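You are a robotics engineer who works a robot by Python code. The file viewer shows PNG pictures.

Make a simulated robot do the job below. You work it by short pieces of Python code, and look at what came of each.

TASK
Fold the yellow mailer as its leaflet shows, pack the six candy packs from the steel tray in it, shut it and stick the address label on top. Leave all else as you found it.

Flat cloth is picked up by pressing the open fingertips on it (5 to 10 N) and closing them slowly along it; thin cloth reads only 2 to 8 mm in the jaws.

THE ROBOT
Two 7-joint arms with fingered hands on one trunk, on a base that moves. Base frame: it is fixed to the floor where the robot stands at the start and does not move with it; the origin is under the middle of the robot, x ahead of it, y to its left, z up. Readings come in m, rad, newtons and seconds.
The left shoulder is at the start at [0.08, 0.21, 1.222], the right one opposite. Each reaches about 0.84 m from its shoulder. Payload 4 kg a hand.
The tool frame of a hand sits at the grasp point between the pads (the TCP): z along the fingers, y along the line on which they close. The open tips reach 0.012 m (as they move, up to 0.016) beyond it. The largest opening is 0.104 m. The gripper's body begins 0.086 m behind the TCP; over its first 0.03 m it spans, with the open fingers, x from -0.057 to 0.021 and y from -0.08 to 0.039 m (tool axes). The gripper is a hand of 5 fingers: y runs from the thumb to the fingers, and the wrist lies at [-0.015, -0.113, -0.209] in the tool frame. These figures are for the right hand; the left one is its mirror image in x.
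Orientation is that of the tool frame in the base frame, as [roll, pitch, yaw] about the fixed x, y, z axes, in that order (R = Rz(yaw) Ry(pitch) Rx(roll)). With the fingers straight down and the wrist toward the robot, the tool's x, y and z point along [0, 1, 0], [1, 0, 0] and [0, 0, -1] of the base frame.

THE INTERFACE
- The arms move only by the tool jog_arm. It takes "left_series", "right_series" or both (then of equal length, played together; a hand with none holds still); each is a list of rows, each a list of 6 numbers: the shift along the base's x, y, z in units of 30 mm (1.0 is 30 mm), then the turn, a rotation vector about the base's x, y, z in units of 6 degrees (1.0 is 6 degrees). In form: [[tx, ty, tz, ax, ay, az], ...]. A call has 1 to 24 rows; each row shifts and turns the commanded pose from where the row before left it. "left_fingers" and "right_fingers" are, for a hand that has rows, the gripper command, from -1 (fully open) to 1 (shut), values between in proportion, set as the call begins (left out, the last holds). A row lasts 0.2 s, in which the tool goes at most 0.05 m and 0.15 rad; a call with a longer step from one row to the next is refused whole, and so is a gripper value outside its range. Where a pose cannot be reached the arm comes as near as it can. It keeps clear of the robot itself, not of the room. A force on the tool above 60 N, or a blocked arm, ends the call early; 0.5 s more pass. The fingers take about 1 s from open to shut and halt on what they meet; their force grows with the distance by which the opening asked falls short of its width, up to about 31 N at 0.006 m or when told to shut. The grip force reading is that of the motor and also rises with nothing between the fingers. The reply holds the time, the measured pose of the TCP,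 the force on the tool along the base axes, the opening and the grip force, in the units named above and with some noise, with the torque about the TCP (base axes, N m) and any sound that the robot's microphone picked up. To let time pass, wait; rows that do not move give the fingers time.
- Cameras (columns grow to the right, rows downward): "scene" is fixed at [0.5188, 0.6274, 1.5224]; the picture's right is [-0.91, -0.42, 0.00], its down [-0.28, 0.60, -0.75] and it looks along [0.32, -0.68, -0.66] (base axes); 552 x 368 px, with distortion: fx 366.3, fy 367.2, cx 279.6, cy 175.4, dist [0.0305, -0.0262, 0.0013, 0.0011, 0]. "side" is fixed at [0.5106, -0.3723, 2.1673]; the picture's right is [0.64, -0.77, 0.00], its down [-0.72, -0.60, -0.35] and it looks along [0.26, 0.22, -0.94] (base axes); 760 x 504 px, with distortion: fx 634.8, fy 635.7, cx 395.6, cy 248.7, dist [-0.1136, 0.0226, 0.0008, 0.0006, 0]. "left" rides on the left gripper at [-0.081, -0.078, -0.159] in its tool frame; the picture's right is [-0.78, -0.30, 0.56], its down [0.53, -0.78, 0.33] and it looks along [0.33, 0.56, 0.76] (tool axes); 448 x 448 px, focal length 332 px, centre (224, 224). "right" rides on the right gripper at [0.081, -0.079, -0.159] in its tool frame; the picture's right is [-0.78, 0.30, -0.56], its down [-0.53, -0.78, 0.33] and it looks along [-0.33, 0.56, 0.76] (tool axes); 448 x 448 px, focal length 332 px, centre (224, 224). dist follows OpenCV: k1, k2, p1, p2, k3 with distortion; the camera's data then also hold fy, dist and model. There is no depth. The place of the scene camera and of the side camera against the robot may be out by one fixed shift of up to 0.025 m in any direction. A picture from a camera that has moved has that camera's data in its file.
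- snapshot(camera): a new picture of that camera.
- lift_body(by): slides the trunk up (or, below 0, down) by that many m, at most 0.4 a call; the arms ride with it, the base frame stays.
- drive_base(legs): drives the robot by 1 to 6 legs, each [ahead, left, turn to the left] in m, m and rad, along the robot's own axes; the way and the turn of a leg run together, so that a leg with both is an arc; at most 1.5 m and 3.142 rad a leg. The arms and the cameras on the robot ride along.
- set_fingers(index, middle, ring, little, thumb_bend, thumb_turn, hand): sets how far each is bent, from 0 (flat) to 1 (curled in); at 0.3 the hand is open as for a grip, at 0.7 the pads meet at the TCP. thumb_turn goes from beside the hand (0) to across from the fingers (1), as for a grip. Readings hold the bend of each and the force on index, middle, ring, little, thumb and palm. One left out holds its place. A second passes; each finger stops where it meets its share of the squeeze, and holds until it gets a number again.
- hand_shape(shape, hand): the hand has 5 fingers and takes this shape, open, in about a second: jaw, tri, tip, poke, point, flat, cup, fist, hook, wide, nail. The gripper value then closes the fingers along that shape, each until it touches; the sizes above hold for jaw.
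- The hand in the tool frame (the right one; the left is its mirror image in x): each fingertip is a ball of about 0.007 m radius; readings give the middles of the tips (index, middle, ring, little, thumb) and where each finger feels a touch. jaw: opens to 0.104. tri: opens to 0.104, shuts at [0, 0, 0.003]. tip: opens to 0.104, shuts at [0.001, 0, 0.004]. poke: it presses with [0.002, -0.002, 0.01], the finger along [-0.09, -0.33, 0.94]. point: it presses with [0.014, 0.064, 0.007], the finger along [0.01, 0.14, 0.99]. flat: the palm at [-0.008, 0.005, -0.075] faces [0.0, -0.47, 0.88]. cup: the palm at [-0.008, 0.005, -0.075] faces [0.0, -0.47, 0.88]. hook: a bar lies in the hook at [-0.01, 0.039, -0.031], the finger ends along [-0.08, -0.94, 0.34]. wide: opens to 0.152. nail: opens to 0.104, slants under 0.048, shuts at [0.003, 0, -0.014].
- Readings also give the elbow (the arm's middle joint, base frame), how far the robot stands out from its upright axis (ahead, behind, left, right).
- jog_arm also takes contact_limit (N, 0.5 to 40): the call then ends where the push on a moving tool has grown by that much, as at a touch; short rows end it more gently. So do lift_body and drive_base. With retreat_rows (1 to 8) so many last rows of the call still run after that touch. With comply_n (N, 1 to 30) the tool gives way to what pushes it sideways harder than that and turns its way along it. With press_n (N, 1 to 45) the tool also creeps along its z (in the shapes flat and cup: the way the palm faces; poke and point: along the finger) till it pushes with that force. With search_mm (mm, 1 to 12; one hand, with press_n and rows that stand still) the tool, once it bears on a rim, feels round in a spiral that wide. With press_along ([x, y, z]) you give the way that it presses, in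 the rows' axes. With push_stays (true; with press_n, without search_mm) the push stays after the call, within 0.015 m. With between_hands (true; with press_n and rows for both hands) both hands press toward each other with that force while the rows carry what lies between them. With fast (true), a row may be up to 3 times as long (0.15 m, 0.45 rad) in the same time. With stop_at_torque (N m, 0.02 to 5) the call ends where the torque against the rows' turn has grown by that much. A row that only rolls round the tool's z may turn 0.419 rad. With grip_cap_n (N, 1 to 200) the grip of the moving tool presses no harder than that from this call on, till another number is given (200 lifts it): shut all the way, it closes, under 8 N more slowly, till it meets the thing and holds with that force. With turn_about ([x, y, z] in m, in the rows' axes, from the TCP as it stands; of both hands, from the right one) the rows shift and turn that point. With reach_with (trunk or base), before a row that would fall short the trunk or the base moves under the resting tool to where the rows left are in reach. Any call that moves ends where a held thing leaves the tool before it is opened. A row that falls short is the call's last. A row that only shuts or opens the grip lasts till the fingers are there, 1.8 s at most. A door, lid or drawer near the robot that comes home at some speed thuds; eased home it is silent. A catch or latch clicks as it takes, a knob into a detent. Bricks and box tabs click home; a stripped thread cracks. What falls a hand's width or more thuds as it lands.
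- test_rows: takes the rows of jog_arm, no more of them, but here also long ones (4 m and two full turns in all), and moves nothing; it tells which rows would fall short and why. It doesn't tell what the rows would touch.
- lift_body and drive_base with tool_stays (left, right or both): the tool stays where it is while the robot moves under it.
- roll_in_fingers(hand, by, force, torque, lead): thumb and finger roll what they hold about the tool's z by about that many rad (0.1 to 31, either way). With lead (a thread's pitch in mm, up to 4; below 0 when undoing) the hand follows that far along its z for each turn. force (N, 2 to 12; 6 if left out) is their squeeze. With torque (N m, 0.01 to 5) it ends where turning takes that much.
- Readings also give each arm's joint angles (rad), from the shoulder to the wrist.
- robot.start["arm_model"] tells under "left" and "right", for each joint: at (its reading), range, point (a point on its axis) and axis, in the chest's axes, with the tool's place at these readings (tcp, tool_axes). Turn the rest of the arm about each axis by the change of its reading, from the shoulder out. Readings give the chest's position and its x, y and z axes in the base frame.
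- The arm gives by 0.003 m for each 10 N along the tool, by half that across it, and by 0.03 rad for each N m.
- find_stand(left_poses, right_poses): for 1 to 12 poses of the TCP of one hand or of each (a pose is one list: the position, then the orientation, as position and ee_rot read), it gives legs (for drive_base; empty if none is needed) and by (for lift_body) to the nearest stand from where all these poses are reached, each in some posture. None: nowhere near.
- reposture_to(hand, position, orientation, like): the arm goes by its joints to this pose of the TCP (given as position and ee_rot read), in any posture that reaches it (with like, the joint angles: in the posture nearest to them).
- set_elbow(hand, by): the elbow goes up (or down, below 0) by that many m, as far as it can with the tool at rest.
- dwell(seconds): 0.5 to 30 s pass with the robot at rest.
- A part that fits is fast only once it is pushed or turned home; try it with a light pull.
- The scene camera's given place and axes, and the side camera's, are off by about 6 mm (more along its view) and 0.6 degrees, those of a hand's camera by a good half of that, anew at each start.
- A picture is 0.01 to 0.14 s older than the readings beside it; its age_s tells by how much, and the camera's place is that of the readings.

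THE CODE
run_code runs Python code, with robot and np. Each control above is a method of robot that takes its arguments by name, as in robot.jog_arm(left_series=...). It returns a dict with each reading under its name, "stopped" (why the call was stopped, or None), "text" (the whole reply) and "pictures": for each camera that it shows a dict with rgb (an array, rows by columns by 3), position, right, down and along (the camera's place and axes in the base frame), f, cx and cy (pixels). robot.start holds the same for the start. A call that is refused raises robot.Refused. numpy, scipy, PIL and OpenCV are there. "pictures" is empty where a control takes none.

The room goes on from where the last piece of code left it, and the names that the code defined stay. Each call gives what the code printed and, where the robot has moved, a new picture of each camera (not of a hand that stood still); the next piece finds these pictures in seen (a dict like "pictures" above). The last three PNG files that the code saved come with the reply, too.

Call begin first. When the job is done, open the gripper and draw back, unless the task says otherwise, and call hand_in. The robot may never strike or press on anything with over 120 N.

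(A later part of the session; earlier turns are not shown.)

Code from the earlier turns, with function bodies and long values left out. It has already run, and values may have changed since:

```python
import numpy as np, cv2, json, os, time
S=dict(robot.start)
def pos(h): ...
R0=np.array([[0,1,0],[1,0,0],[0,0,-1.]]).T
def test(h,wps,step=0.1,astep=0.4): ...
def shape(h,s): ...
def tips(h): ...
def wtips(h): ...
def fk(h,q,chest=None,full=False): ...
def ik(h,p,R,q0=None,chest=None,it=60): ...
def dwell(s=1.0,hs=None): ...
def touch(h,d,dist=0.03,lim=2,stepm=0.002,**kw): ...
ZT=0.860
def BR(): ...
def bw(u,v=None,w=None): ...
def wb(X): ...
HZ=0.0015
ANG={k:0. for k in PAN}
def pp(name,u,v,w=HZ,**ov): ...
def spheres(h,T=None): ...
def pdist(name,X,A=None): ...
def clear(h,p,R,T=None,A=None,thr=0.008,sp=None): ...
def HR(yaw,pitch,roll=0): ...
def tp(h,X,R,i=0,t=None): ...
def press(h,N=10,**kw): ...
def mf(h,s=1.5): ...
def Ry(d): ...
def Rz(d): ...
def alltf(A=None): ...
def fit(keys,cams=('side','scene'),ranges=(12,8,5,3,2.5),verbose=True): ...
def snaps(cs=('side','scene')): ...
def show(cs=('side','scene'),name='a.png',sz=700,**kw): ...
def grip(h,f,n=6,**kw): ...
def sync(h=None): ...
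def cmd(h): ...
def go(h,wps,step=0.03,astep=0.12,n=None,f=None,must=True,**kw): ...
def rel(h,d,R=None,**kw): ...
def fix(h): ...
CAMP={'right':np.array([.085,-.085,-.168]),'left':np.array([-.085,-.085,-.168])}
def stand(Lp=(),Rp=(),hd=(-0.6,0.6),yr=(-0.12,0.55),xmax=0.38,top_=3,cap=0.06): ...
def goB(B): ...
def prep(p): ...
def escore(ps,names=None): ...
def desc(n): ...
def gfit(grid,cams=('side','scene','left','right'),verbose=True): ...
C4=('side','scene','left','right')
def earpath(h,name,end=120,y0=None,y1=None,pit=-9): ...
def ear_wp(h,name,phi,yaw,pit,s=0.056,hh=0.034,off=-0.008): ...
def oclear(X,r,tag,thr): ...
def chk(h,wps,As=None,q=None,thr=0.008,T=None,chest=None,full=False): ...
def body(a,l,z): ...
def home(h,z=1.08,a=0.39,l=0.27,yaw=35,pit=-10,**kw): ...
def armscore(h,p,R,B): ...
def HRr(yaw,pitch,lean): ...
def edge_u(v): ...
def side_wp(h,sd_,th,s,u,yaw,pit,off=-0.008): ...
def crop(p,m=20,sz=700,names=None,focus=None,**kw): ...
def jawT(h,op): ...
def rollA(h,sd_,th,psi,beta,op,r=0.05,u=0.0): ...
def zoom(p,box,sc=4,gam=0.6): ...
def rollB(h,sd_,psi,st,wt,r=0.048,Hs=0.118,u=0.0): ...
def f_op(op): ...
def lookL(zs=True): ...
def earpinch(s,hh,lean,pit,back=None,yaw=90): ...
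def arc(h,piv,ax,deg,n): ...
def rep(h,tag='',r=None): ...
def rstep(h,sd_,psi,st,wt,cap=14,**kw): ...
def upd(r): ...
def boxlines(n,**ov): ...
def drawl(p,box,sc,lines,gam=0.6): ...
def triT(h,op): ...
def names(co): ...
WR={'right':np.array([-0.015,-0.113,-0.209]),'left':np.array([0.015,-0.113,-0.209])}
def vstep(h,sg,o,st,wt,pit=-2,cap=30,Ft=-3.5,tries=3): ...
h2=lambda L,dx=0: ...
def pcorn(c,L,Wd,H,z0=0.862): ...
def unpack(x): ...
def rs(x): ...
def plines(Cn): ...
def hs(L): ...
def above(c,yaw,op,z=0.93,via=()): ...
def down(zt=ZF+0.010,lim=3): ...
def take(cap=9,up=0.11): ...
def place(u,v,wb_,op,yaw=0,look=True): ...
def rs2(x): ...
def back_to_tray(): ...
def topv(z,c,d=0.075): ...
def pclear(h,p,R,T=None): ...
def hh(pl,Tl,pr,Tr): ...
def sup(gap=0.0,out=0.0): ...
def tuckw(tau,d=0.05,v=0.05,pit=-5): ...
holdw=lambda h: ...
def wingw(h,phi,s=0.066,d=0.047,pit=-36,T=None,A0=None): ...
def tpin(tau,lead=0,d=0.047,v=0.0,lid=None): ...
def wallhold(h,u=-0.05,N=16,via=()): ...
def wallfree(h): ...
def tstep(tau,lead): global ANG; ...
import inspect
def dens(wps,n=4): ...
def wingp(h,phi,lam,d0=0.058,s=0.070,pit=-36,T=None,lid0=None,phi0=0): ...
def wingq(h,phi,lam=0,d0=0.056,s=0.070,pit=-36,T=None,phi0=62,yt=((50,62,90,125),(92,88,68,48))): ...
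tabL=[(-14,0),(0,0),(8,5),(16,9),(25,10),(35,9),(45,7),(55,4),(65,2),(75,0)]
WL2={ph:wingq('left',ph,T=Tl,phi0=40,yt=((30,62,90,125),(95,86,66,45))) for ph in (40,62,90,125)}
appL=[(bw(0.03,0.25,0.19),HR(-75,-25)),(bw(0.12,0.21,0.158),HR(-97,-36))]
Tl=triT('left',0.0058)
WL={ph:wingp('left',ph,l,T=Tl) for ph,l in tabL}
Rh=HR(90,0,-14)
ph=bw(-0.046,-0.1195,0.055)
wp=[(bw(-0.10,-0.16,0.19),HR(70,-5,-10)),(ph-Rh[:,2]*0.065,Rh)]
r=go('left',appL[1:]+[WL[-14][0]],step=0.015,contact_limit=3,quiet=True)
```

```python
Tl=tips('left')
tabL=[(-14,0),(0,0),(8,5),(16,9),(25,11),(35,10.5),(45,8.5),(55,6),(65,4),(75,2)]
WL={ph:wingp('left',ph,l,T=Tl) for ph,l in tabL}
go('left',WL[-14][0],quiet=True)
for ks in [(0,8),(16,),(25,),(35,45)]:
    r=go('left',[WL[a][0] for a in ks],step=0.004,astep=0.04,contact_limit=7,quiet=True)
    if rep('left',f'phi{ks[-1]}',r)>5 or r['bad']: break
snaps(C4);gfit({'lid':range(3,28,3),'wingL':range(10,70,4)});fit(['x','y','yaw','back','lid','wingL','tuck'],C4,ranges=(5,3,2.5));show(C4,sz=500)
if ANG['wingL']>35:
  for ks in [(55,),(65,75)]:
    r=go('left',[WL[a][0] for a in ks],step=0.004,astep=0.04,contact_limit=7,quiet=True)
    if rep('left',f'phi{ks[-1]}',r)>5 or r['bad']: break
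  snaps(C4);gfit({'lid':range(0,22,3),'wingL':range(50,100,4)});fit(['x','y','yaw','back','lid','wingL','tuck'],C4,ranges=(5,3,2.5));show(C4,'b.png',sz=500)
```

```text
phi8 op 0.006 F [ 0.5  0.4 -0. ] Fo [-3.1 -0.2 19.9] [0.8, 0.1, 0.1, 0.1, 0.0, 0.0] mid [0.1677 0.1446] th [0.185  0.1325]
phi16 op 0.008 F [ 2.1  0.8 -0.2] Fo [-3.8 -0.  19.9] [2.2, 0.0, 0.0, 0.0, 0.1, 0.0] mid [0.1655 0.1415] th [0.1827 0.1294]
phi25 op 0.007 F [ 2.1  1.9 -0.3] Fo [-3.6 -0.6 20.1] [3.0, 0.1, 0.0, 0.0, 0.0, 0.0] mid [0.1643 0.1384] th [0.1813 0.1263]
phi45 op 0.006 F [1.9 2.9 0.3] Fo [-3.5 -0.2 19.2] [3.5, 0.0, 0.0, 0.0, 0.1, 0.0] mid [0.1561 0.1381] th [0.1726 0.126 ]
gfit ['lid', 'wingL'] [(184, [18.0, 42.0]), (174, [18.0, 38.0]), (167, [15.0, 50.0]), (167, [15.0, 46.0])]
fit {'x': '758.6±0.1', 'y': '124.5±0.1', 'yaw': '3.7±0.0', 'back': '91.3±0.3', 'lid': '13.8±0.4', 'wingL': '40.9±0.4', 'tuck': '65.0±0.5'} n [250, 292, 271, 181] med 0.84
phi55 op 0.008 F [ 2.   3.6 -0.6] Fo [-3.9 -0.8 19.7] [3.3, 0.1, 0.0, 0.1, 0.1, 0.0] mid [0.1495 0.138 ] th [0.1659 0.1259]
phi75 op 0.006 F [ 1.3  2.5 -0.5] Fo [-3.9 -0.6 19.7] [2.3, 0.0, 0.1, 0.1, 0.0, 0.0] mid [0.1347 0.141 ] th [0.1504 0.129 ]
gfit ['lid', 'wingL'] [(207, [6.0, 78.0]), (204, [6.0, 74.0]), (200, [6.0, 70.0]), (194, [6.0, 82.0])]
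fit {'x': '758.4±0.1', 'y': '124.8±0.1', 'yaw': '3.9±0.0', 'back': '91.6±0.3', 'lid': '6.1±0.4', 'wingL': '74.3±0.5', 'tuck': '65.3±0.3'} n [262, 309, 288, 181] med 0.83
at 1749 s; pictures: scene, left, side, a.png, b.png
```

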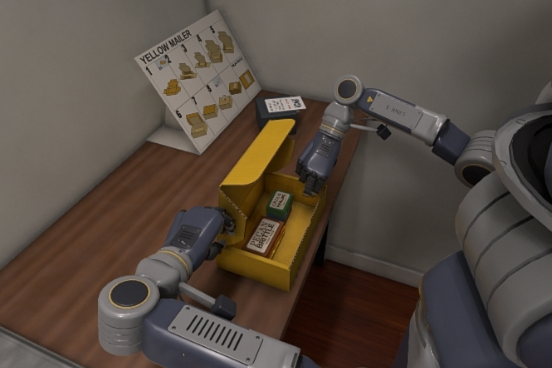

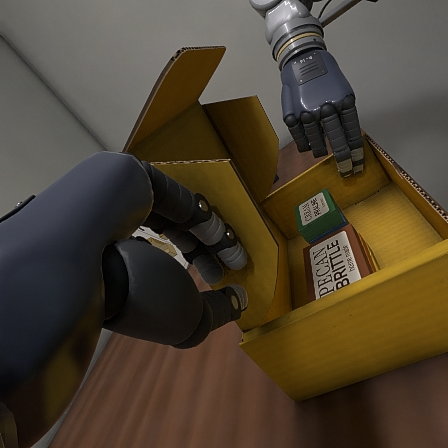

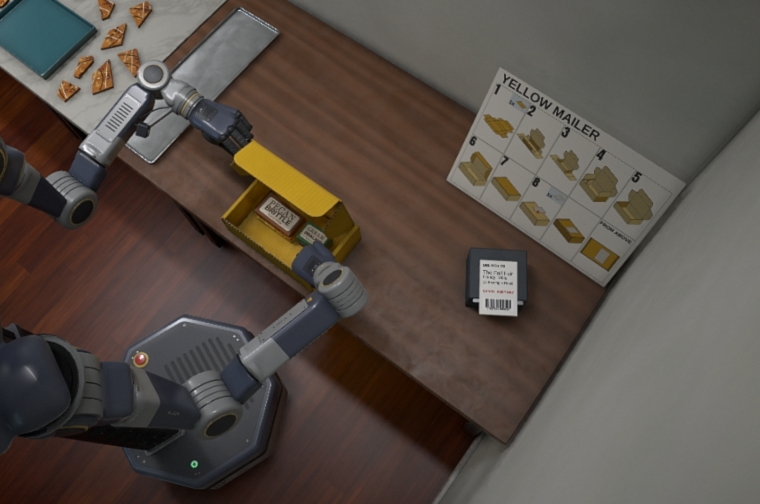

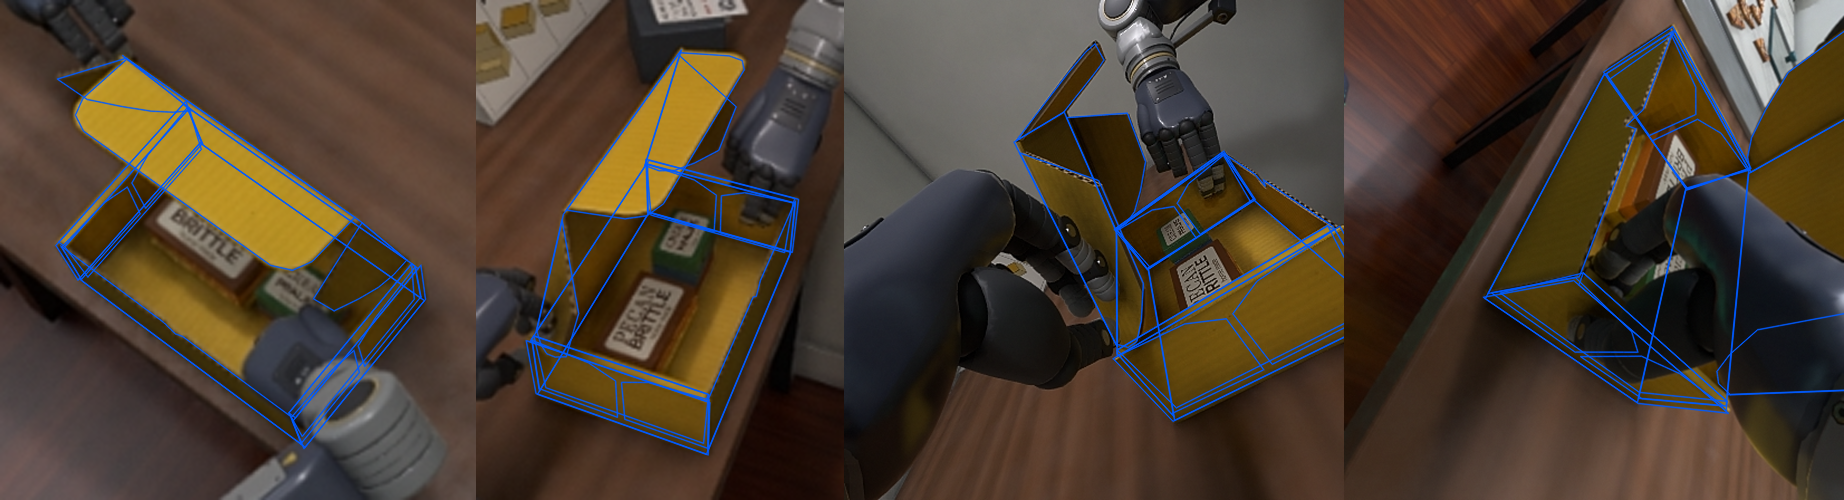

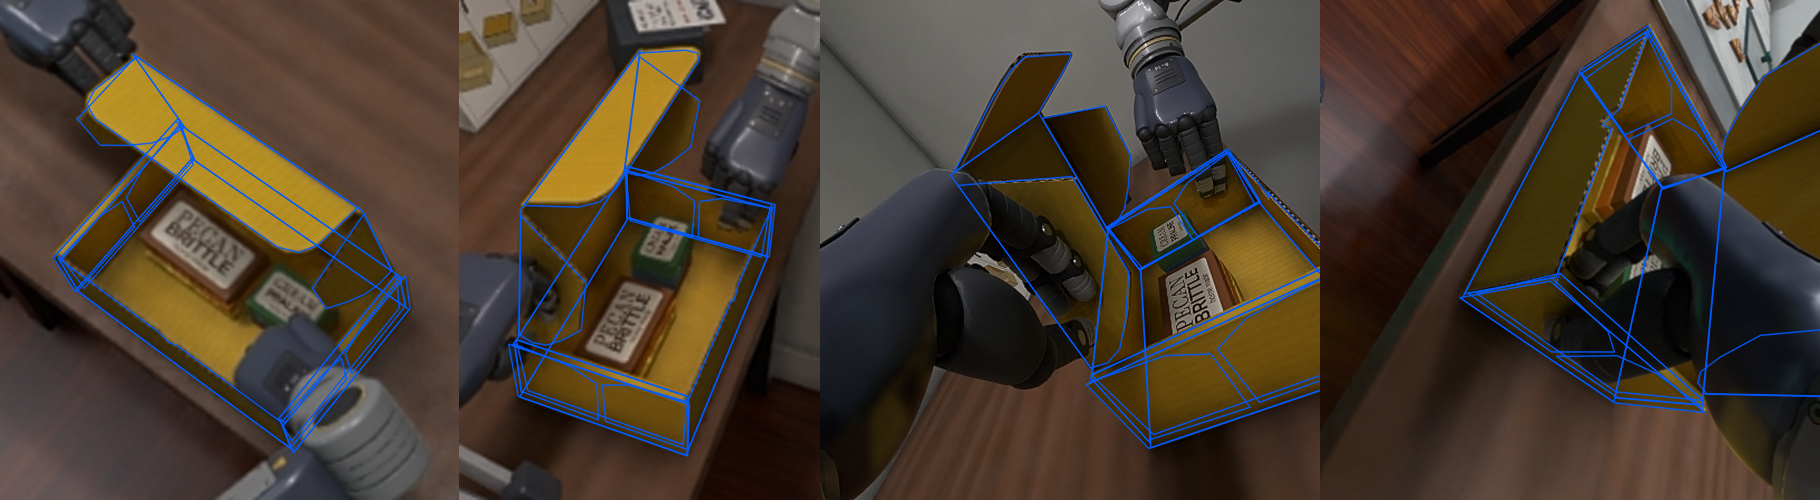

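```python
go('left',[WL[a][0] for a in (65,55,45,35)]+[(WL[35][0][0]+BR()@[0.004,0.006,0],WL[35][0][1])],step=0.006,astep=0.05,quiet=True);dwell(0.8);rep('left','off')
snaps(C4);gfit({'lid':range(0,16,3),'wingL':range(25,70,3)});fit(['x','y','yaw','back','lid','wingL','tuck'],C4,ranges=(5,3,2.5))
p0=round(float(ANG['wingL']));ks=[p0-10,p0,55,65,80,90,100,110,120]
WL2={k:wingq('left',k,T=Tl,phi0=p0,d0=0.057,lam=float(np.interp(k,[p0,55,75,100,120],[0,2,1,-1,-3])),yt=((30,62,90,125),(95,86,66,45))) for k in ks}
chk('left',[w[0] for w in WL2.values()],As=[w[3] for w in WL2.values()],T=Tl,thr=0.012)
print(hh(WL2[120][0],Tl,cmd('right'),tips('right')))
r=go('left',WL2[ks[0]][0],step=0.006,contact_limit=3,quiet=True)
for kk in [ks[1:4],ks[4:6],ks[6:8],ks[8:]]:
    r=go('left',[WL2[a][0] for a in kk],step=0.004,astep=0.05,contact_limit=7,quiet=True)
    if rep('left',f'phi{kk[-1]}',r)>5.5 or r['bad']: break
snaps(C4);gfit({'lid':range(-3,16,3),'wingL':range(90,135,3)});fit(['x','y','yaw','back','lid','wingL','tuck'],C4,ranges=(5,3,2.5));show(C4,sz=500)
```

```text
off op 0.006 F [0.4 0.  0. ] Fo [-2.8 -0.2 19.5] [0.0, 0.1, 0.0, 0.0, 0.0, 0.0] mid [0.1614 0.1366] th [0.1784 0.1245]
gfit ['lid', 'wingL'] [(194, [6.0, 46.0]), (193, [6.0, 49.0]), (183, [6.0, 52.0]), (181, [6.0, 43.0])]
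fit {'x': '758.5±0.1', 'y': '124.9±0.1', 'yaw': '4.0±0.1', 'back': '91.2±0.3', 'lid': '7.3±0.4', 'wingL': '43.5±0.4', 'tuck': '64.7±0.4'} n [261, 312, 252, 179] med 0.87
0 [0.797 0.3   0.997]  q4 1.2 q6 -1.7 {'wingL': 'index3:-1'}
1 [0.789 0.295 0.996]  q4 1.3 q6 -1.7 {'wingL': 'index2:-1'}
2 [0.78  0.287 0.993]  q4 1.4 q6 -1.6 {'wingL': 'index2:-1'}
3 [0.775 0.28  0.992]  q4 1.5 q6 -1.6 {'wingL': 'index2:-1'}
4 [0.769 0.268 0.992]  q4 1.6 q6 -1.4 {'wingL': 'index2:-1'}
5 [0.767 0.26  0.993]  q4 1.7 q6 -1.3 {'wingL': 'index2:-1'}
6 [0.766 0.251 0.994]  q4 1.8 q6 -1.1 {'wingL': 'index2:-1'}
7 [0.768 0.242 0.995]  q4 1.9 q6 -1.0 {'wingL': 'index2:-1'}
8 [0.771 0.234 0.996]  q4 1.9 q6 -0.8 {'wingL': 'index2:-1'}
0.175
phi65 op 0.007 F [ 0.2  1.2 -0.1] Fo [-2.4 -0.  19.1] [1.2, 0.0, 0.0, 0.0, 0.0, 0.0] mid [0.1457 0.1364] th [0.161  0.1244]
phi90 op 0.007 F [ 0.3  1.5 -0.4] Fo [-2.4 -0.1 19. ] [1.6, 0.0, 0.1, 0.1, 0.0, 0.0] mid [0.1283 0.1378] th [0.1398 0.1257]
phi110 op 0.005 F [-0.5  2.5 -0.5] Fo [-1.8 -0.4 18.8] [0.0, 2.4, 0.0, 0.1, 0.0, 0.0] mid [0.1141 0.1381] th [0.1224 0.127 ]
phi120 op 0.006 F [-0.2  2.8 -0.6] Fo [-2.  -0.  18.6] [0.1, 2.8, 0.0, 0.0, 0.0, 0.1] mid [0.1056 0.1395] th [0.1135 0.1276]
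gfit ['lid', 'wingL'] [(171, [3.0, 123.0]), (167, [3.0, 129.0]), (167, [3.0, 126.0]), (164, [3.0, 117.0])]
fit {'x': '758.3±0.1', 'y': '124.0±0.1', 'yaw': '3.8±0.1', 'back': '90.7±0.3', 'lid': '3.5±0.4', 'wingL': '121.5±0.5', 'tuck': '65.2±0.3'} n [261, 230, 203, 175] med 0.76
at 1764 s; pictures: scene, left, side, a.png
```

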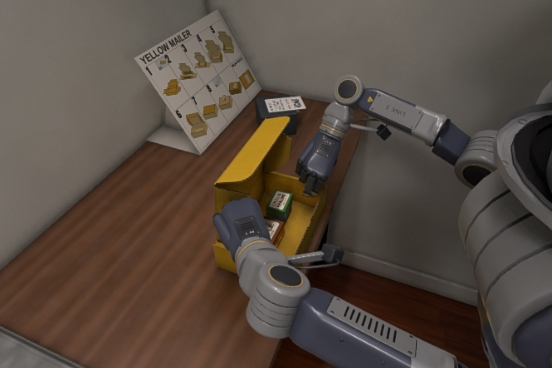

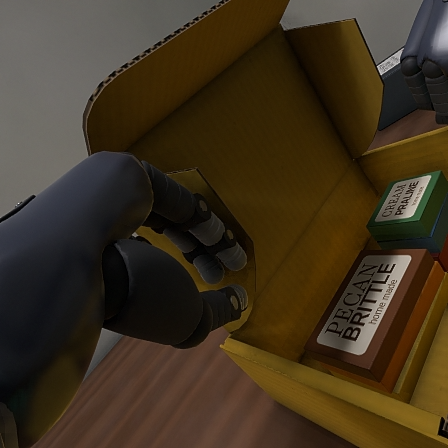

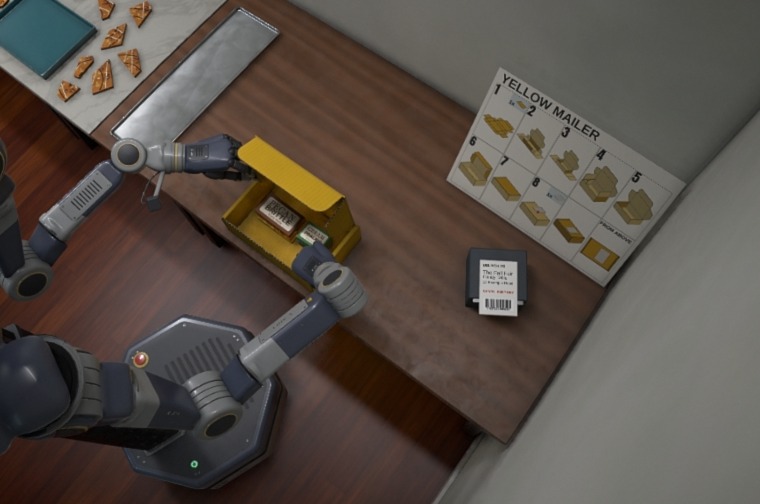

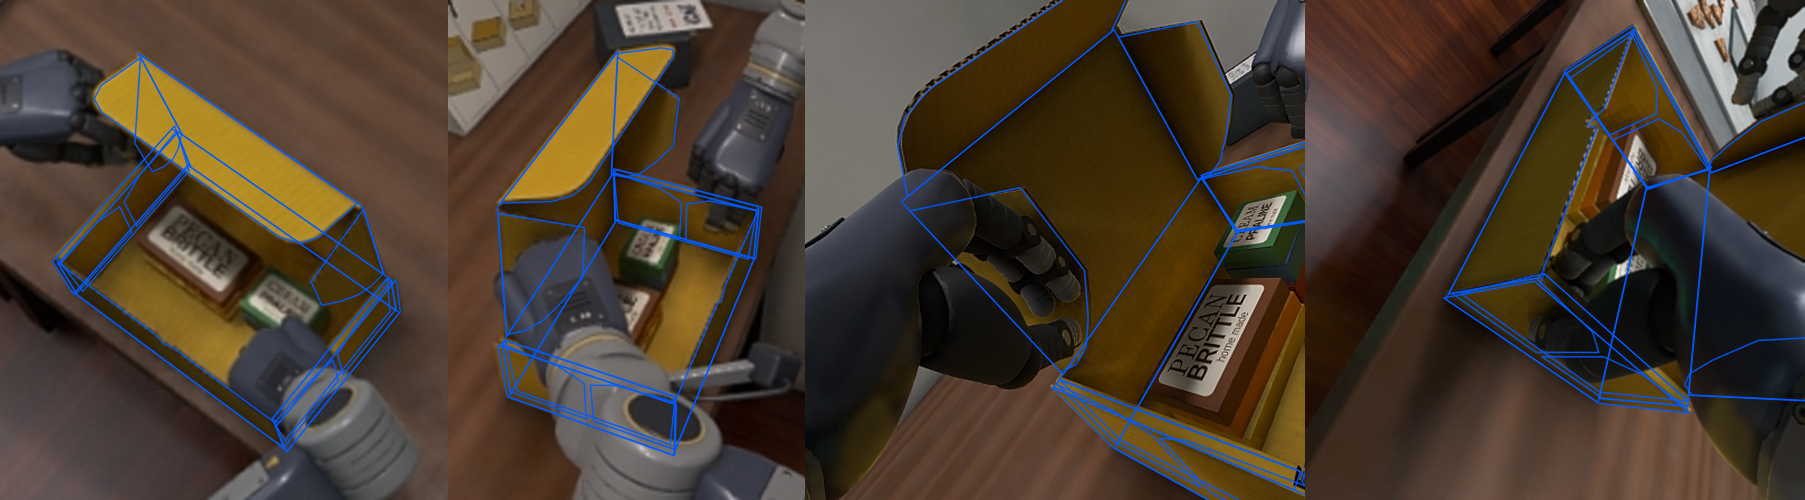

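```python
p,R=cmd('left');r=go('left',(p+BR()@[0.0012,-0.0018,0],R),step=0.002,contact_limit=7,quiet=True);rep('left','+',r)
snaps(C4);fit(['lid','wingL'],C4,ranges=(5,3,2.5))
go('left',[WL2[a][0] for a in (120,110,100,90,80)]+[(bw(0.01,0.19,0.15),HR(-75,-30))],step=0.007,astep=0.07,quiet=True);dwell(1.0)
snaps(C4);gfit({'lid':range(-3,16,3),'wingL':range(70,105,3)});fit(['x','y','yaw','front','back','lid','wingL','wingR','tuck'],C4,ranges=(5,3,2.5));show(C4,sz=500)
```

```text
+ op 0.006 F [-0.4  2.6  0.4] Fo [-1.9 -0.3 18.7] [0.0, 2.6, 0.1, 0.1, 0.0, 0.0] mid [0.105  0.1407] th [0.1124 0.1294]
fit {'lid': '2.7±0.0', 'wingL': '124.2±0.4'} n [272, 226, 178, 173] med 0.77
gfit ['lid', 'wingL'] [(228, [3.0, 88.0]), (224, [3.0, 85.0]), (219, [3.0, 91.0]), (212, [3.0, 94.0])]
fit {'x': '758.3±0.1', 'y': '124.6±0.1', 'yaw': '3.8±0.0', 'front': '91.0±0.2', 'back': '89.4±0.2', 'lid': '4.3±0.4', 'wingL': '90.4±0.5', 'wingR': '93.5±1.0', 'tuck': '66.2±0.3'} n [279, 305, 308, 178] med 0.78
at 1770 s; pictures: scene, left, side, a.png
```

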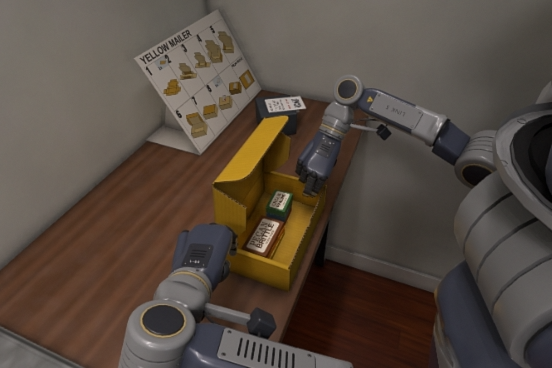

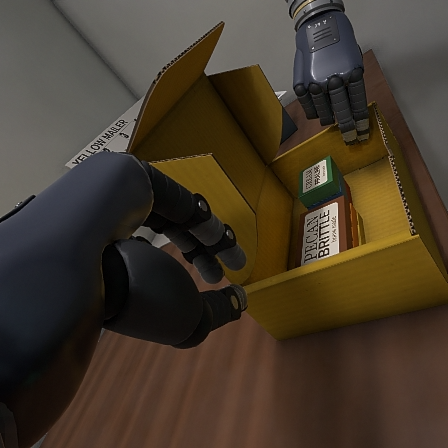

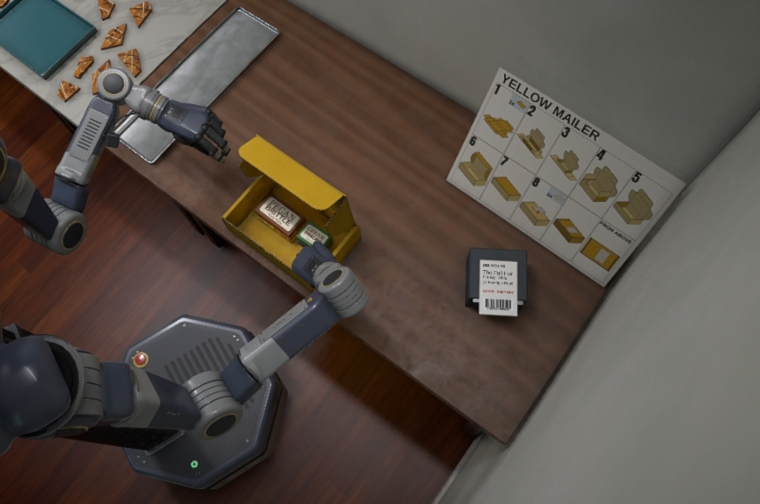

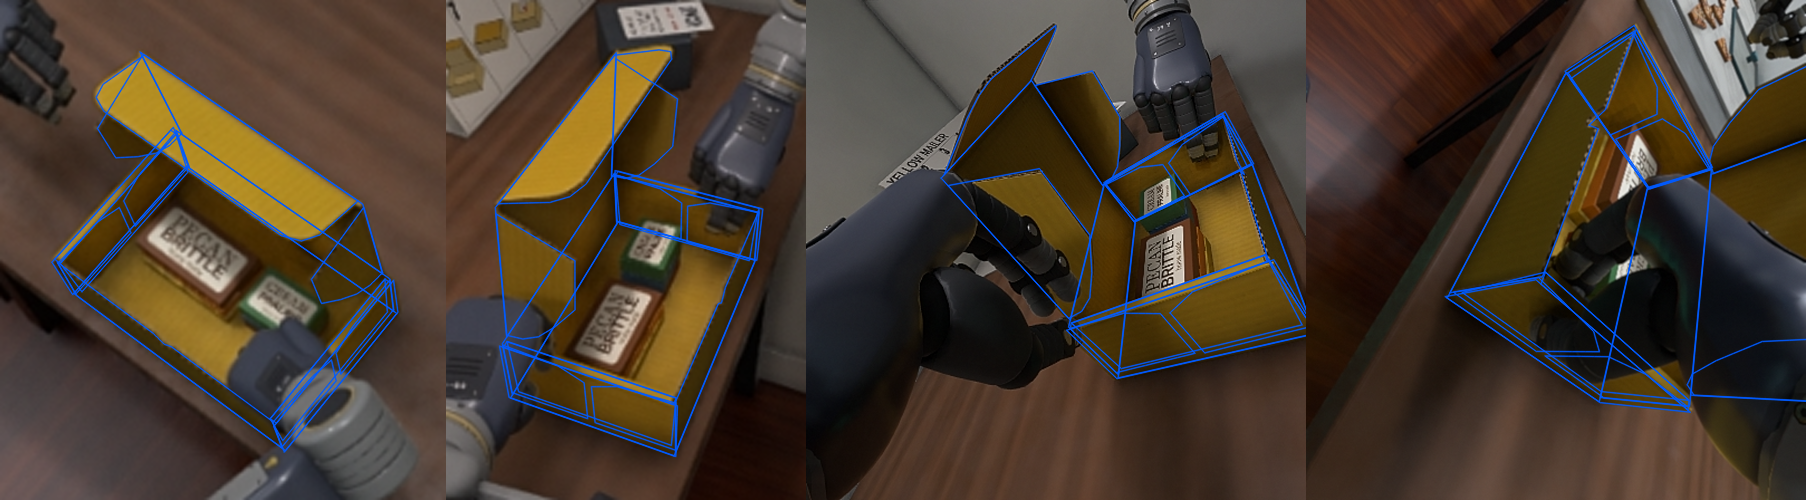

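```python
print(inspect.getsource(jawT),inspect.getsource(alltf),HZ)
Tj=jawT('right',0.056);print(Tj)
def closew(lid,tau,v=0.055,back=None,d=None,pit=None,yaw=0,T=None,off=0.0062):
    T=Tj if T is None else T
    A={**ANG,'lid':lid,'tuck':tau}
    if back is not None: A['back']=back
    Th=A['back']+lid+tau-90
    if pit is None: pit=np.interp(Th,[70,130,170],[0,-10,-27])
    if d is None: d=0.054-0.007*np.radians(max(0,(Th-70)+pit))
    R=HR(yaw,pit);X=pp('tuck',0.3055+d,v,-off,**A)
    return (X-R@T[4],R),A,d
st=[(4,66,89.5),(12,74,89.5),(22,83,89.5),(35,91,89.5),(48,96,89),(58,100,88),(64,103,88),(68,103,88),(71,102,88)]
CW=[closew(l,t,back=b) for l,t,b in st]
for s_,c in zip(st,CW):
    print(s_,'d %.3f'%c[2],'thumb',np.round(wb(c[0][0]+c[0][1]@Tj[4]),4),'tip',np.round(wb(pp('tuck',0.3725,0,0,**c[1])),4),clear('right',*c[0],T=Tj,A=c[1],thr=0.012))
Tl=tips('left')
for roll in (-15,0,15):
    R=HR(-92,-30,roll);ps=tp('left',bw(0.088,0.092,0.016),R)
    print(roll,clear('left',*ps,A={**ANG,'back':85.5},thr=0.012),np.round(wb(ps[0]+R@WR['left']),3),np.round(wb(ps[0]+R@CAMP['left']),3),[hh(ps,Tl,c[0],Tj) for c in CW[::2]])
```

```text
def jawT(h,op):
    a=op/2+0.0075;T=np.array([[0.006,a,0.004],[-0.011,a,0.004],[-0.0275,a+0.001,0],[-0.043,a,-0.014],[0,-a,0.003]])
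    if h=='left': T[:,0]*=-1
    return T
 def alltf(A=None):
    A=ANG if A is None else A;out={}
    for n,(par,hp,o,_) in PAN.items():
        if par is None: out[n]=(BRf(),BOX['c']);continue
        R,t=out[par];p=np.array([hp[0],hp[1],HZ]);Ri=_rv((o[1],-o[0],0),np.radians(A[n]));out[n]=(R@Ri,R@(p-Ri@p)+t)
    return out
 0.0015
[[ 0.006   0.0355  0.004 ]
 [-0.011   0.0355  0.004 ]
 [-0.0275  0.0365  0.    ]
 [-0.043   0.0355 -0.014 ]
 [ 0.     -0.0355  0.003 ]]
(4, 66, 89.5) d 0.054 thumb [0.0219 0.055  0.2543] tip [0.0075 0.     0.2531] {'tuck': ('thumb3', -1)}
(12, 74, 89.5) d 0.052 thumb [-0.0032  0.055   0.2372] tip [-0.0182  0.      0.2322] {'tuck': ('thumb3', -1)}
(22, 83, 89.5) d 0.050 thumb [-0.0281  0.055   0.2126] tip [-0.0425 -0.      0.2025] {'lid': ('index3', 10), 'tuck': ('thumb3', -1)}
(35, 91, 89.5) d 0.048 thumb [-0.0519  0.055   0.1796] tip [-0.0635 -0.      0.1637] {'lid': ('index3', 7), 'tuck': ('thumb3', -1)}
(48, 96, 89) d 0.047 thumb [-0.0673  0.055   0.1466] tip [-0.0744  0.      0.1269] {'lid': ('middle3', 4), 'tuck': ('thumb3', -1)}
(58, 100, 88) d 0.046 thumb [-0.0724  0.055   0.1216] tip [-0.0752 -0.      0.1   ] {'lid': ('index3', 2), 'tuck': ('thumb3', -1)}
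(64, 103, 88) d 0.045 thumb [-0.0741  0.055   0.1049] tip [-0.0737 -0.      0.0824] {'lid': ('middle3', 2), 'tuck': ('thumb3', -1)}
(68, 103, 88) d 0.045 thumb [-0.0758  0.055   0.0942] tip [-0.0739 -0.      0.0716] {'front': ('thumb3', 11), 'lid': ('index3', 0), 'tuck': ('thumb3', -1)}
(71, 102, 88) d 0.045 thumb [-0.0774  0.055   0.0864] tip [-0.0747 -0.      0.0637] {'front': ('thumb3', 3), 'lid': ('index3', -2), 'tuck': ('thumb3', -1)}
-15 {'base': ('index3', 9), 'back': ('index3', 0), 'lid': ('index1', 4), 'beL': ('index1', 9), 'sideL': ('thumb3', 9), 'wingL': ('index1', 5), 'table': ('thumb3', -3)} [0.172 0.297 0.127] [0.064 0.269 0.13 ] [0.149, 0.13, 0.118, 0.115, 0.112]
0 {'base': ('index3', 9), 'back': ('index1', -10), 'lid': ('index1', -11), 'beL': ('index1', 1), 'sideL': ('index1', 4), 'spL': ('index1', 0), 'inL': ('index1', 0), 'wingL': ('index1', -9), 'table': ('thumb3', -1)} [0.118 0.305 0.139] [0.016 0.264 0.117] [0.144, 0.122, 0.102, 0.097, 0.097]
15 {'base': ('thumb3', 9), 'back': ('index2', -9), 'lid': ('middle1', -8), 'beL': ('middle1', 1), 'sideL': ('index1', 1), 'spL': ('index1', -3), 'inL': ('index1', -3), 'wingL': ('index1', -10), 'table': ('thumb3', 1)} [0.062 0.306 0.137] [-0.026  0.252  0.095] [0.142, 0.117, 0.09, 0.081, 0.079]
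at 1770 s; pictures: none, as the robot has not moved
```

```python
spl=spheres('left',Tl);tg=np.array(spl[2]);tipi=np.where(tg=='index3')[0][-1]
def stopclear(ps):
    X=ps[0]+spl[0]@ps[1].T;m=1
    for A in ({'back':87,'lid':4},{'back':87,'lid':45}):
        for n in ('back','lid','wingL','sideL','spL'):
            d=pdist(n,X,{**ANG,**A})-spl[1];d[tg=='index3']+=0.004;m=min(m,d.min())
    return min(m,(X[:,2]-spl[1]-ZT).min())
cands=[]
for yaw in (-110,-95,-80,-65,-50):
  for pit in (-45,-30,-15,0):
    for roll in (-30,-20,-10,0):
      for v in (0.10,0.11):
        R=HR(yaw,pit,roll);ps=tp('left',bw(0.0885,v,0.028),R);m=stopclear(ps)
        if m>0.003: cands.append((round(float(wb(ps[0]+R@WR['left'])[0]),3),yaw,pit,roll,v,round(m,4),np.round(wb(ps[0]+R@WR['left']),2).tolist()))
for c in sorted(cands)[:14]: print(c)
```

```text
(0.09, -65, 0, -10, 0.11, np.float64(0.0036), [0.09, 0.25, 0.23])
(0.121, -65, 0, -20, 0.11, np.float64(0.0034), [0.12, 0.26, 0.22])
(0.15, -65, 0, -30, 0.11, np.float64(0.003), [0.15, 0.28, 0.2])
(0.151, -80, -15, -20, 0.1, np.float64(0.003), [0.15, 0.28, 0.18])
(0.151, -80, -15, -20, 0.11, np.float64(0.003), [0.15, 0.29, 0.18])
(0.159, -80, 0, -20, 0.1, np.float64(0.0038), [0.16, 0.24, 0.22])
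(0.159, -80, 0, -20, 0.11, np.float64(0.0038), [0.16, 0.25, 0.22])
(0.176, -80, -45, -30, 0.1, np.float64(0.0037), [0.18, 0.33, 0.06])
(0.176, -80, -45, -30, 0.11, np.float64(0.0037), [0.18, 0.34, 0.06])
(0.179, -80, -30, -30, 0.1, np.float64(0.0041), [0.18, 0.31, 0.12])
(0.179, -80, -30, -30, 0.11, np.float64(0.0041), [0.18, 0.32, 0.12])
(0.184, -80, -15, -30, 0.1, np.float64(0.0038), [0.18, 0.28, 0.16])
(0.184, -80, -15, -30, 0.11, np.float64(0.0041), [0.18, 0.29, 0.16])
(0.191, -80, 0, -30, 0.1, np.float64(0.0034), [0.19, 0.24, 0.2])
at 1770 s; pictures: none, as the robot has not moved
```

```python
def closeset(yaw,p0,p1,v=0.055):
    return [closew(l,t,back=b,yaw=yaw,v=v,pit=np.interp(b+l+t-90,[70,130,170],[p0,(p0+p1)/2,p1])) for l,t,b in st]
stop1=tp('left',bw(0.0885,0.11,0.028),HR(-65,0,-14));stop2=tp('left',bw(0.0,0.124,0.083),HR(-70,-35,0))
for nm,sp_ in (('rear',stop1),('rim',stop2)):
  for yaw,p0,p1 in ((0,0,-27),(20,-15,-27),(0,-20,-27)):
    C_=closeset(yaw,p0,p1);print(nm,yaw,p0,p1,[hh(sp_,Tl,c[0],Tj) for c in C_[::2]])
    stand([sp_],[C_[0][0],C_[3][0],C_[-1][0]],hd=(-0.75,0.15),yr=(0.0,0.5),xmax=0.30,top_=2)
```

```text
rear 0 0 -27 [0.103, 0.095, 0.088, 0.098, 0.105]
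[ 0.3   0.28 -0.3   1.36] m=0.060 ['0.06/45', '0.06/60', '0.07/15', '0.06/30']
[ 0.27  0.28 -0.3   1.31] m=0.060 ['0.06/45', '0.06/60', '0.07/15', '0.07/30']
[ 0.29  0.25 -0.3   1.34] m=0.058 ['0.06/45', '0.06/60', '0.07/15', '0.06/30']
rear 20 -15 -27 [0.101, 0.072, 0.073, 0.085, 0.095]
[ 0.3   0.28 -0.3   1.36] m=0.061 ['0.06/45', '0.07/15', '0.07/15', '0.06/15']
[ 0.27  0.28 -0.3   1.31] m=0.060 ['0.06/45', '0.07/15', '0.07/15', '0.07/15']
[ 0.29  0.25 -0.3   1.34] m=0.059 ['0.06/45', '0.07/15', '0.07/15', '0.07/30']
rear 0 -20 -27 [0.103, 0.096, 0.09, 0.098, 0.105]
[ 0.3   0.28 -0.3   1.36] m=0.060 ['0.06/45', '0.07/15', '0.07/30', '0.06/30']
[ 0.27  0.28 -0.3   1.31] m=0.060 ['0.06/45', '0.07/15', '0.07/15', '0.07/30']
[ 0.29  0.25 -0.3   1.34] m=0.058 ['0.06/45', '0.07/15', '0.07/30', '0.06/30']
rim 0 0 -27 [0.121, 0.094, 0.065, 0.053, 0.051]
[ 0.3   0.28 -0.3   1.36] m=0.060 ['0.06/45', '0.06/60', '0.07/15', '0.06/30']
[ 0.27  0.28 -0.3   1.36] m=0.062 ['0.06/45', '0.06/45', '0.07/15', '0.07/30']
[ 0.29  0.25 -0.3   1.34] m=0.058 ['0.06/60', '0.06/60', '0.07/15', '0.06/30']
rim 20 -15 -27 [0.121, 0.088, 0.049, 0.033, 0.032]
[ 0.29  0.25 -0.3   1.34] m=0.060 ['0.06/60', '0.07/15', '0.07/15', '0.07/30']
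[ 0.3   0.28 -0.3   1.36] m=0.062 ['0.06/45', '0.07/15', '0.07/15', '0.06/15']
[ 0.29  0.25 -0.3   1.34] m=0.060 ['0.06/60', '0.07/15', '0.07/15', '0.07/30']
rim 0 -20 -27 [0.121, 0.094, 0.069, 0.054, 0.051]
[ 0.3   0.28 -0.3   1.36] m=0.060 ['0.06/45', '0.07/15', '0.07/30', '0.06/30']
[ 0.27  0.28 -0.3   1.36] m=0.062 ['0.06/45', '0.07/15', '0.07/15', '0.07/30']
[ 0.29  0.25 -0.3   1.34] m=0.058 ['0.06/60', '0.07/15', '0.07/30', '0.06/30']
at 1770 s; pictures: none, as the robot has not moved
```

```python
Rs=HR(-68,0,-16);stop1=tp('left',bw(0.0885,0.107,0.028),Rs);print(stopclear(stop1),clear('left',*stop1,thr=0.01))
o=lambda du,dv,dw:(stop1[0]+BR()@[du,dv,dw],Rs)
wp=[(bw(0.08,0.2,0.14),HR(-70,-10,-10)),o(0.02,0.04,0.04),o(0.012,0,0)]
chk('left',dens([cmd('left')]+wp,3),thr=0.01);test('left',wp)
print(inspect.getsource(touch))
r=go('left',wp,step=0.015,contact_limit=3,quiet=True);print(r['bad']);fix('left')
r=go('left',o(-0.004,0,0),step=0.0012,contact_limit=1.5,quiet=True);rep('left','touch',r);print(r['bad'],wb(wtips('left'))[0],S['left_touch'])
snaps(C4);fit(['x','y','yaw','front','back','lid','wingL','wingR','tuck'],C4,ranges=(4,3,2.5));show(C4,sz=500)
```

```text
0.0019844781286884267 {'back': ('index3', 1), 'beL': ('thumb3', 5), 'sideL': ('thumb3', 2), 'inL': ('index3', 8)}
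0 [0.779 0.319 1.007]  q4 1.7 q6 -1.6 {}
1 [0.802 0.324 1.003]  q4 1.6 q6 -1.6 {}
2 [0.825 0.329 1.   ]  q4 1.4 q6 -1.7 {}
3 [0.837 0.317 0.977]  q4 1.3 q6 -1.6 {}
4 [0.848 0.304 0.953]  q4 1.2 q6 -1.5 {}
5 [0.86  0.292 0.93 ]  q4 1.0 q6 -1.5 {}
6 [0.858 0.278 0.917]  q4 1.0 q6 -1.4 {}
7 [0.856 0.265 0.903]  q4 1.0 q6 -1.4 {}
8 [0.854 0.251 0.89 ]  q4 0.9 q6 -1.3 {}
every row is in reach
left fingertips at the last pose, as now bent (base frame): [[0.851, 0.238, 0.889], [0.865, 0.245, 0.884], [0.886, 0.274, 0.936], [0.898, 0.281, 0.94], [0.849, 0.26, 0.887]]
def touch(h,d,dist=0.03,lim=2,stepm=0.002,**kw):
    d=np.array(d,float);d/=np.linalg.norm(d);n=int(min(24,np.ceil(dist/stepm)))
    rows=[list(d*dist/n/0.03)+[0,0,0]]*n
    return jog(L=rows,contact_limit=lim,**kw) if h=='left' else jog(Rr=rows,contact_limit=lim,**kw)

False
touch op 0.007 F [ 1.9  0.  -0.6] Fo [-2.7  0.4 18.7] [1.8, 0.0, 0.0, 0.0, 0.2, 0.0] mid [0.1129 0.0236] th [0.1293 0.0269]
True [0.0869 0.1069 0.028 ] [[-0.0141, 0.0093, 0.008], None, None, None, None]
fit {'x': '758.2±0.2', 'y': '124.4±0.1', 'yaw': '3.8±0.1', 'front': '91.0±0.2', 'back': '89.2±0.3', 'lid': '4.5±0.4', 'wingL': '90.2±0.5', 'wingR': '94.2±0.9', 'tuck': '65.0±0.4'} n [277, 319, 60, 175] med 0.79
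at 1784 s; pictures: scene, left, side, a.png
```

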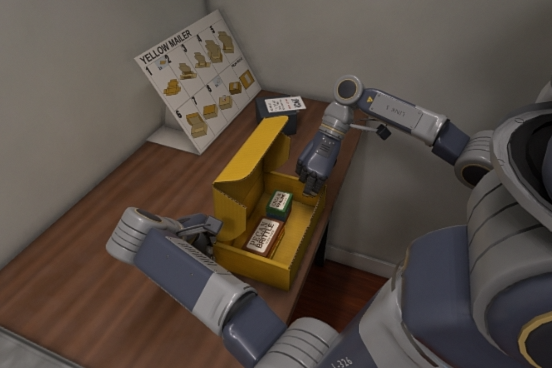

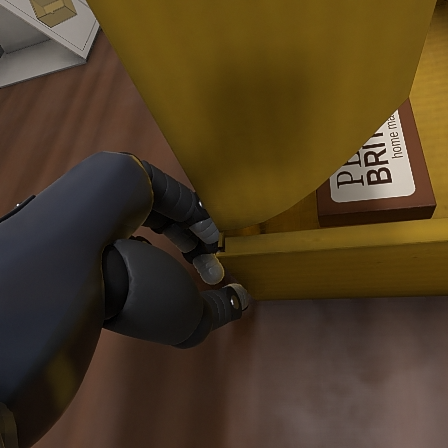

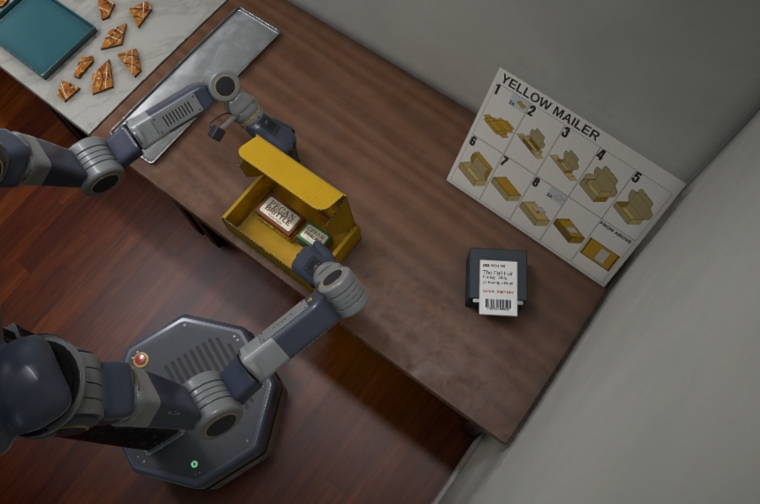

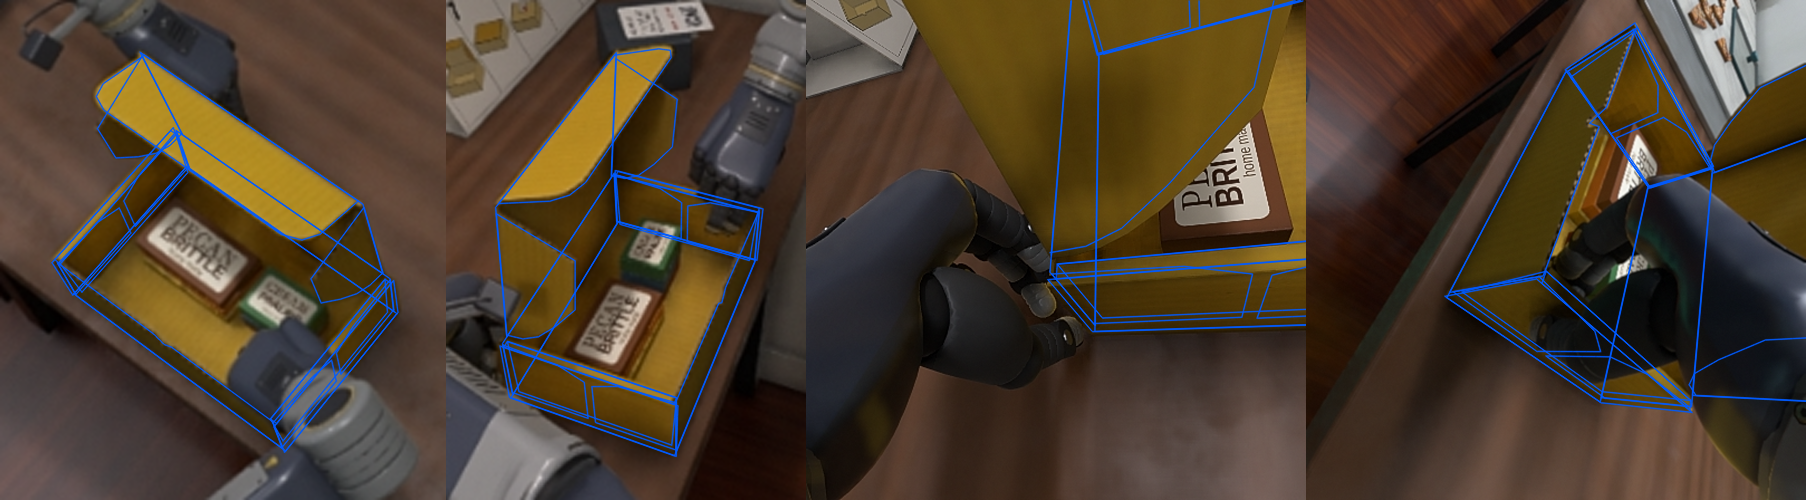

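```python
sync('left');rel('left',BR()@[0.0006,0,0],quiet=True)
sync('right');F=mf('right',0.6);rel('right',(0,0,float(F[2]*0.00042)),step=0.001,quiet=True)
grip('right',f_op(0.032),n=5,quiet=True);p,R=cmd('right');go('right',(p-R[:,2]*0.07,R),step=0.01,quiet=True)
go('right',[(bw(-0.11,-0.12,0.22),HR(55,-15,-5))],quiet=True)
shape('right','jaw');grip('right',f_op(0.056),n=6,quiet=True);dwell(0.5);Tj=tips('right');print(Tj,S['right_joint angles'],S['right_elbow'])
rep('left')
CW=closeset(8,-15,-27)
up=(CW[0][0][0]+[0,0,0.02],CW[0][0][1])
wp=[(bw(-0.08,-0.04,0.31),HR(25,-20)),(up[0]+[0,0,0.02],up[1]),up]
chk('right',dens([cmd('right')]+wp,3),thr=0.012,full=True)
chk('right',[c[0] for c in CW],As=[c[1] for c in CW],thr=0.012,full=True,q=ik('right',*up)[0])
test('right',wp+[c[0] for c in CW]);
```

```text
[[ 0.0065  0.0341  0.0049]
 [-0.0118  0.0352  0.0043]
 [-0.0266  0.0361 -0.0001]
 [-0.0431  0.0385 -0.0126]
 [-0.0012 -0.0363  0.0029]] [0.497, 0.356, -0.276, 1.847, -2.086, 1.827, 2.061] [0.3601, -0.0391, 1.0542]
 op 0.007 F [-0.   0.2 -0. ] Fo [ 0.1 -0.2 -0. ] [0.1, 0.0, 0.1, 0.0, 0.0, 0.0] mid [0.1124 0.0217] th [0.1288 0.0251]
0 [0.665 0.025 1.11 ]  [ 0.4  0.4 -0.3  2.  -2.1  1.7  2.3] {}
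1 [0.673 0.052 1.14 ]  [ 0.3  0.4 -0.3  2.1 -2.3  1.7  2.6] {}
2 [0.681 0.079 1.17 ]  [ 0.2  0.4 -0.4  2.2 -2.5  1.6  2.9] {}
3 [0.724 0.116 1.169]  [-0.2  0.5 -0.2  2.1 -2.8  1.6  3. ] {}
4 [0.767 0.152 1.168] ERR0.030 [-0.3  0.6 -0.   1.9 -2.9  1.6  3. ] {}
5 [0.81  0.189 1.167] ERR0.069 [-0.4  0.7 -0.   1.7 -2.9  1.5  3. ] {}
6 [0.81  0.189 1.16 ] ERR0.068 [-0.4  0.7 -0.   1.7 -2.9  1.4  3. ] {}
7 [0.81  0.189 1.153] ERR0.068 [-0.4  0.7 -0.   1.7 -2.9  1.4  3. ] {}
8 [0.81  0.189 1.147] ERR0.067 [-0.4  0.6 -0.   1.7 -2.9  1.4  3. ] {}
0 [0.81  0.189 1.127] ERR0.065 [-0.4  0.6 -0.1  1.7 -2.9  1.3  3. ] {'tuck': 'thumb3:-1'}
1 [0.783 0.187 1.11 ] ERR0.065 [-0.4  0.5 -0.1  1.8 -2.9  1.3  3. ] {'tuck': 'thumb3:-1'}
2 [0.758 0.185 1.086] ERR0.063 [-0.3  0.3 -0.1  1.9 -2.9  1.2  3. ] {'lid': 'index3:11', 'tuck': 'thumb3:-1'}
3 [0.734 0.184 1.054] ERR0.060 [-0.2  0.1 -0.3  1.9 -2.9  1.   3. ] {'lid': 'index3:8', 'tuck': 'thumb3:-1'}
4 [0.718 0.183 1.023] ERR0.057 [ 1.4  0.  -1.9  1.9 -2.9  0.8  3. ] {'lid': 'index3:5', 'tuck': 'thumb3:-1'}
5 [0.713 0.182 0.999] ERR0.055 [ 1.9  0.1 -2.4  1.9 -2.9  0.7  3. ] {'lid': 'index3:3', 'tuck': 'thumb3:-1'}
6 [0.711 0.182 0.983] ERR0.054 [ 1.9  0.1 -2.4  1.8 -2.9  0.6  3. ] {'lid': 'index3:1', 'tuck': 'thumb3:-1'}
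7 [0.709 0.182 0.973] ERR0.054 [ 1.9  0.1 -2.4  1.8 -2.9  0.6  3. ] {'front': 'thumb3:11', 'lid': 'index3:-2', 'tuck': 'thumb3:-1'}
8 [0.707 0.182 0.966] ERR0.054 [ 1.9  0.1 -2.4  1.8 -2.9  0.6  3. ] {'front': 'thumb3:3', 'lid': 'index3:-4', 'tuck': 'thumb3:-1'}
right hand would fall short: row 3, 4, 5, 6, 7, 8, 9, 10, 11, 12, 13, 14 (row 3: joint 5, 7 at its end (1 is at the shoulder); short by 0.011 m and 0.017 rad; another posture of the arm reaches the last pose; with reach_with the robot looks for a place from which the rows are in reach)
right fingertips at the last pose, as now bent (base frame): [[0.736, 0.193, 0.978], [0.741, 0.177, 0.979], [0.743, 0.161, 0.983], [0.743, 0.144, 0.995], [0.676, 0.174, 0.948]]
at 1799 s; pictures: scene, right, side
```

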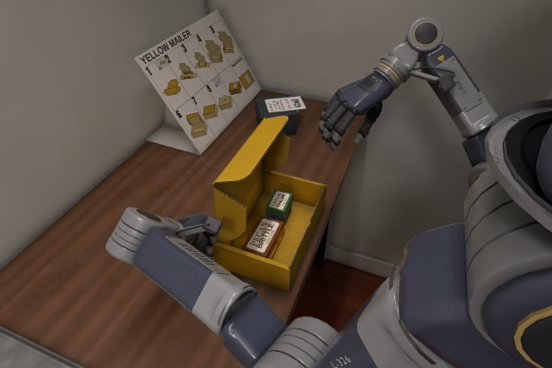

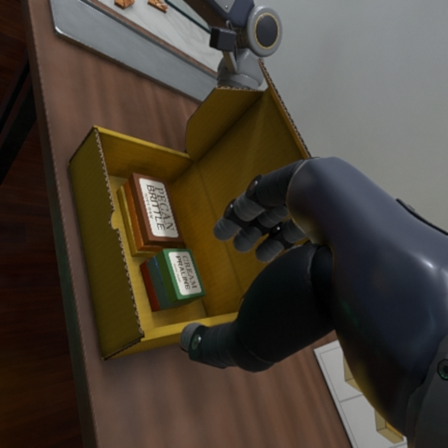

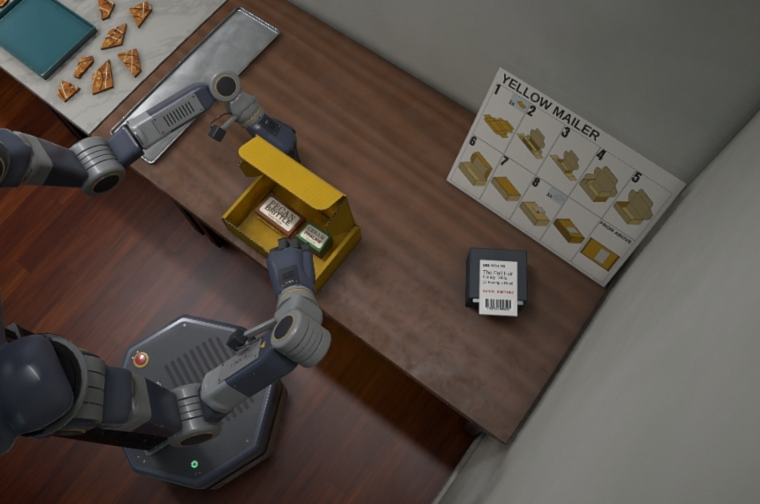

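```python
Rq=Rz(-5)@Ry(-35)@R0;pq=np.array([0.62,-0.16,1.17])
test('right',[(pq,Rq)]);go('right',(pq,Rq),quiet=True);q=np.array(S['right_joint angles']);print(q,S['right_elbow'])
ql=q.copy();ql[4]+=np.pi;ql[5]*=-1;ql[6]-=np.pi
qq,e,_=ik('right',pq,Rq,ql);print(qq,e)
for s in np.linspace(0,1,7): print(np.round(fk('right',q+(qq-q)*s,None,True)[0],3))
```

```text
every row is in reach
right fingertips at the last pose, as now bent (base frame): [[0.649, -0.158, 1.187], [0.648, -0.175, 1.188], [0.645, -0.191, 1.192], [0.639, -0.206, 1.203], [0.591, -0.159, 1.148]]
[ 0.737  0.112  0.037  2.243 -2.21   1.421  2.505] [0.3113, 0.0161, 1.0388]
[ 0.7288  0.1517  0.0292  2.2481  0.907  -1.4361 -0.597 ] 1.1162203309738404e-06
[ 0.616 -0.159  1.161]
[ 0.637 -0.161  1.316]
[ 0.575 -0.216  1.426]
[ 0.515 -0.307  1.42 ]
[ 0.529 -0.354  1.324]
[ 0.591 -0.297  1.221]
[ 0.62 -0.16  1.17]
at 1801 s; pictures: scene, right, side
```

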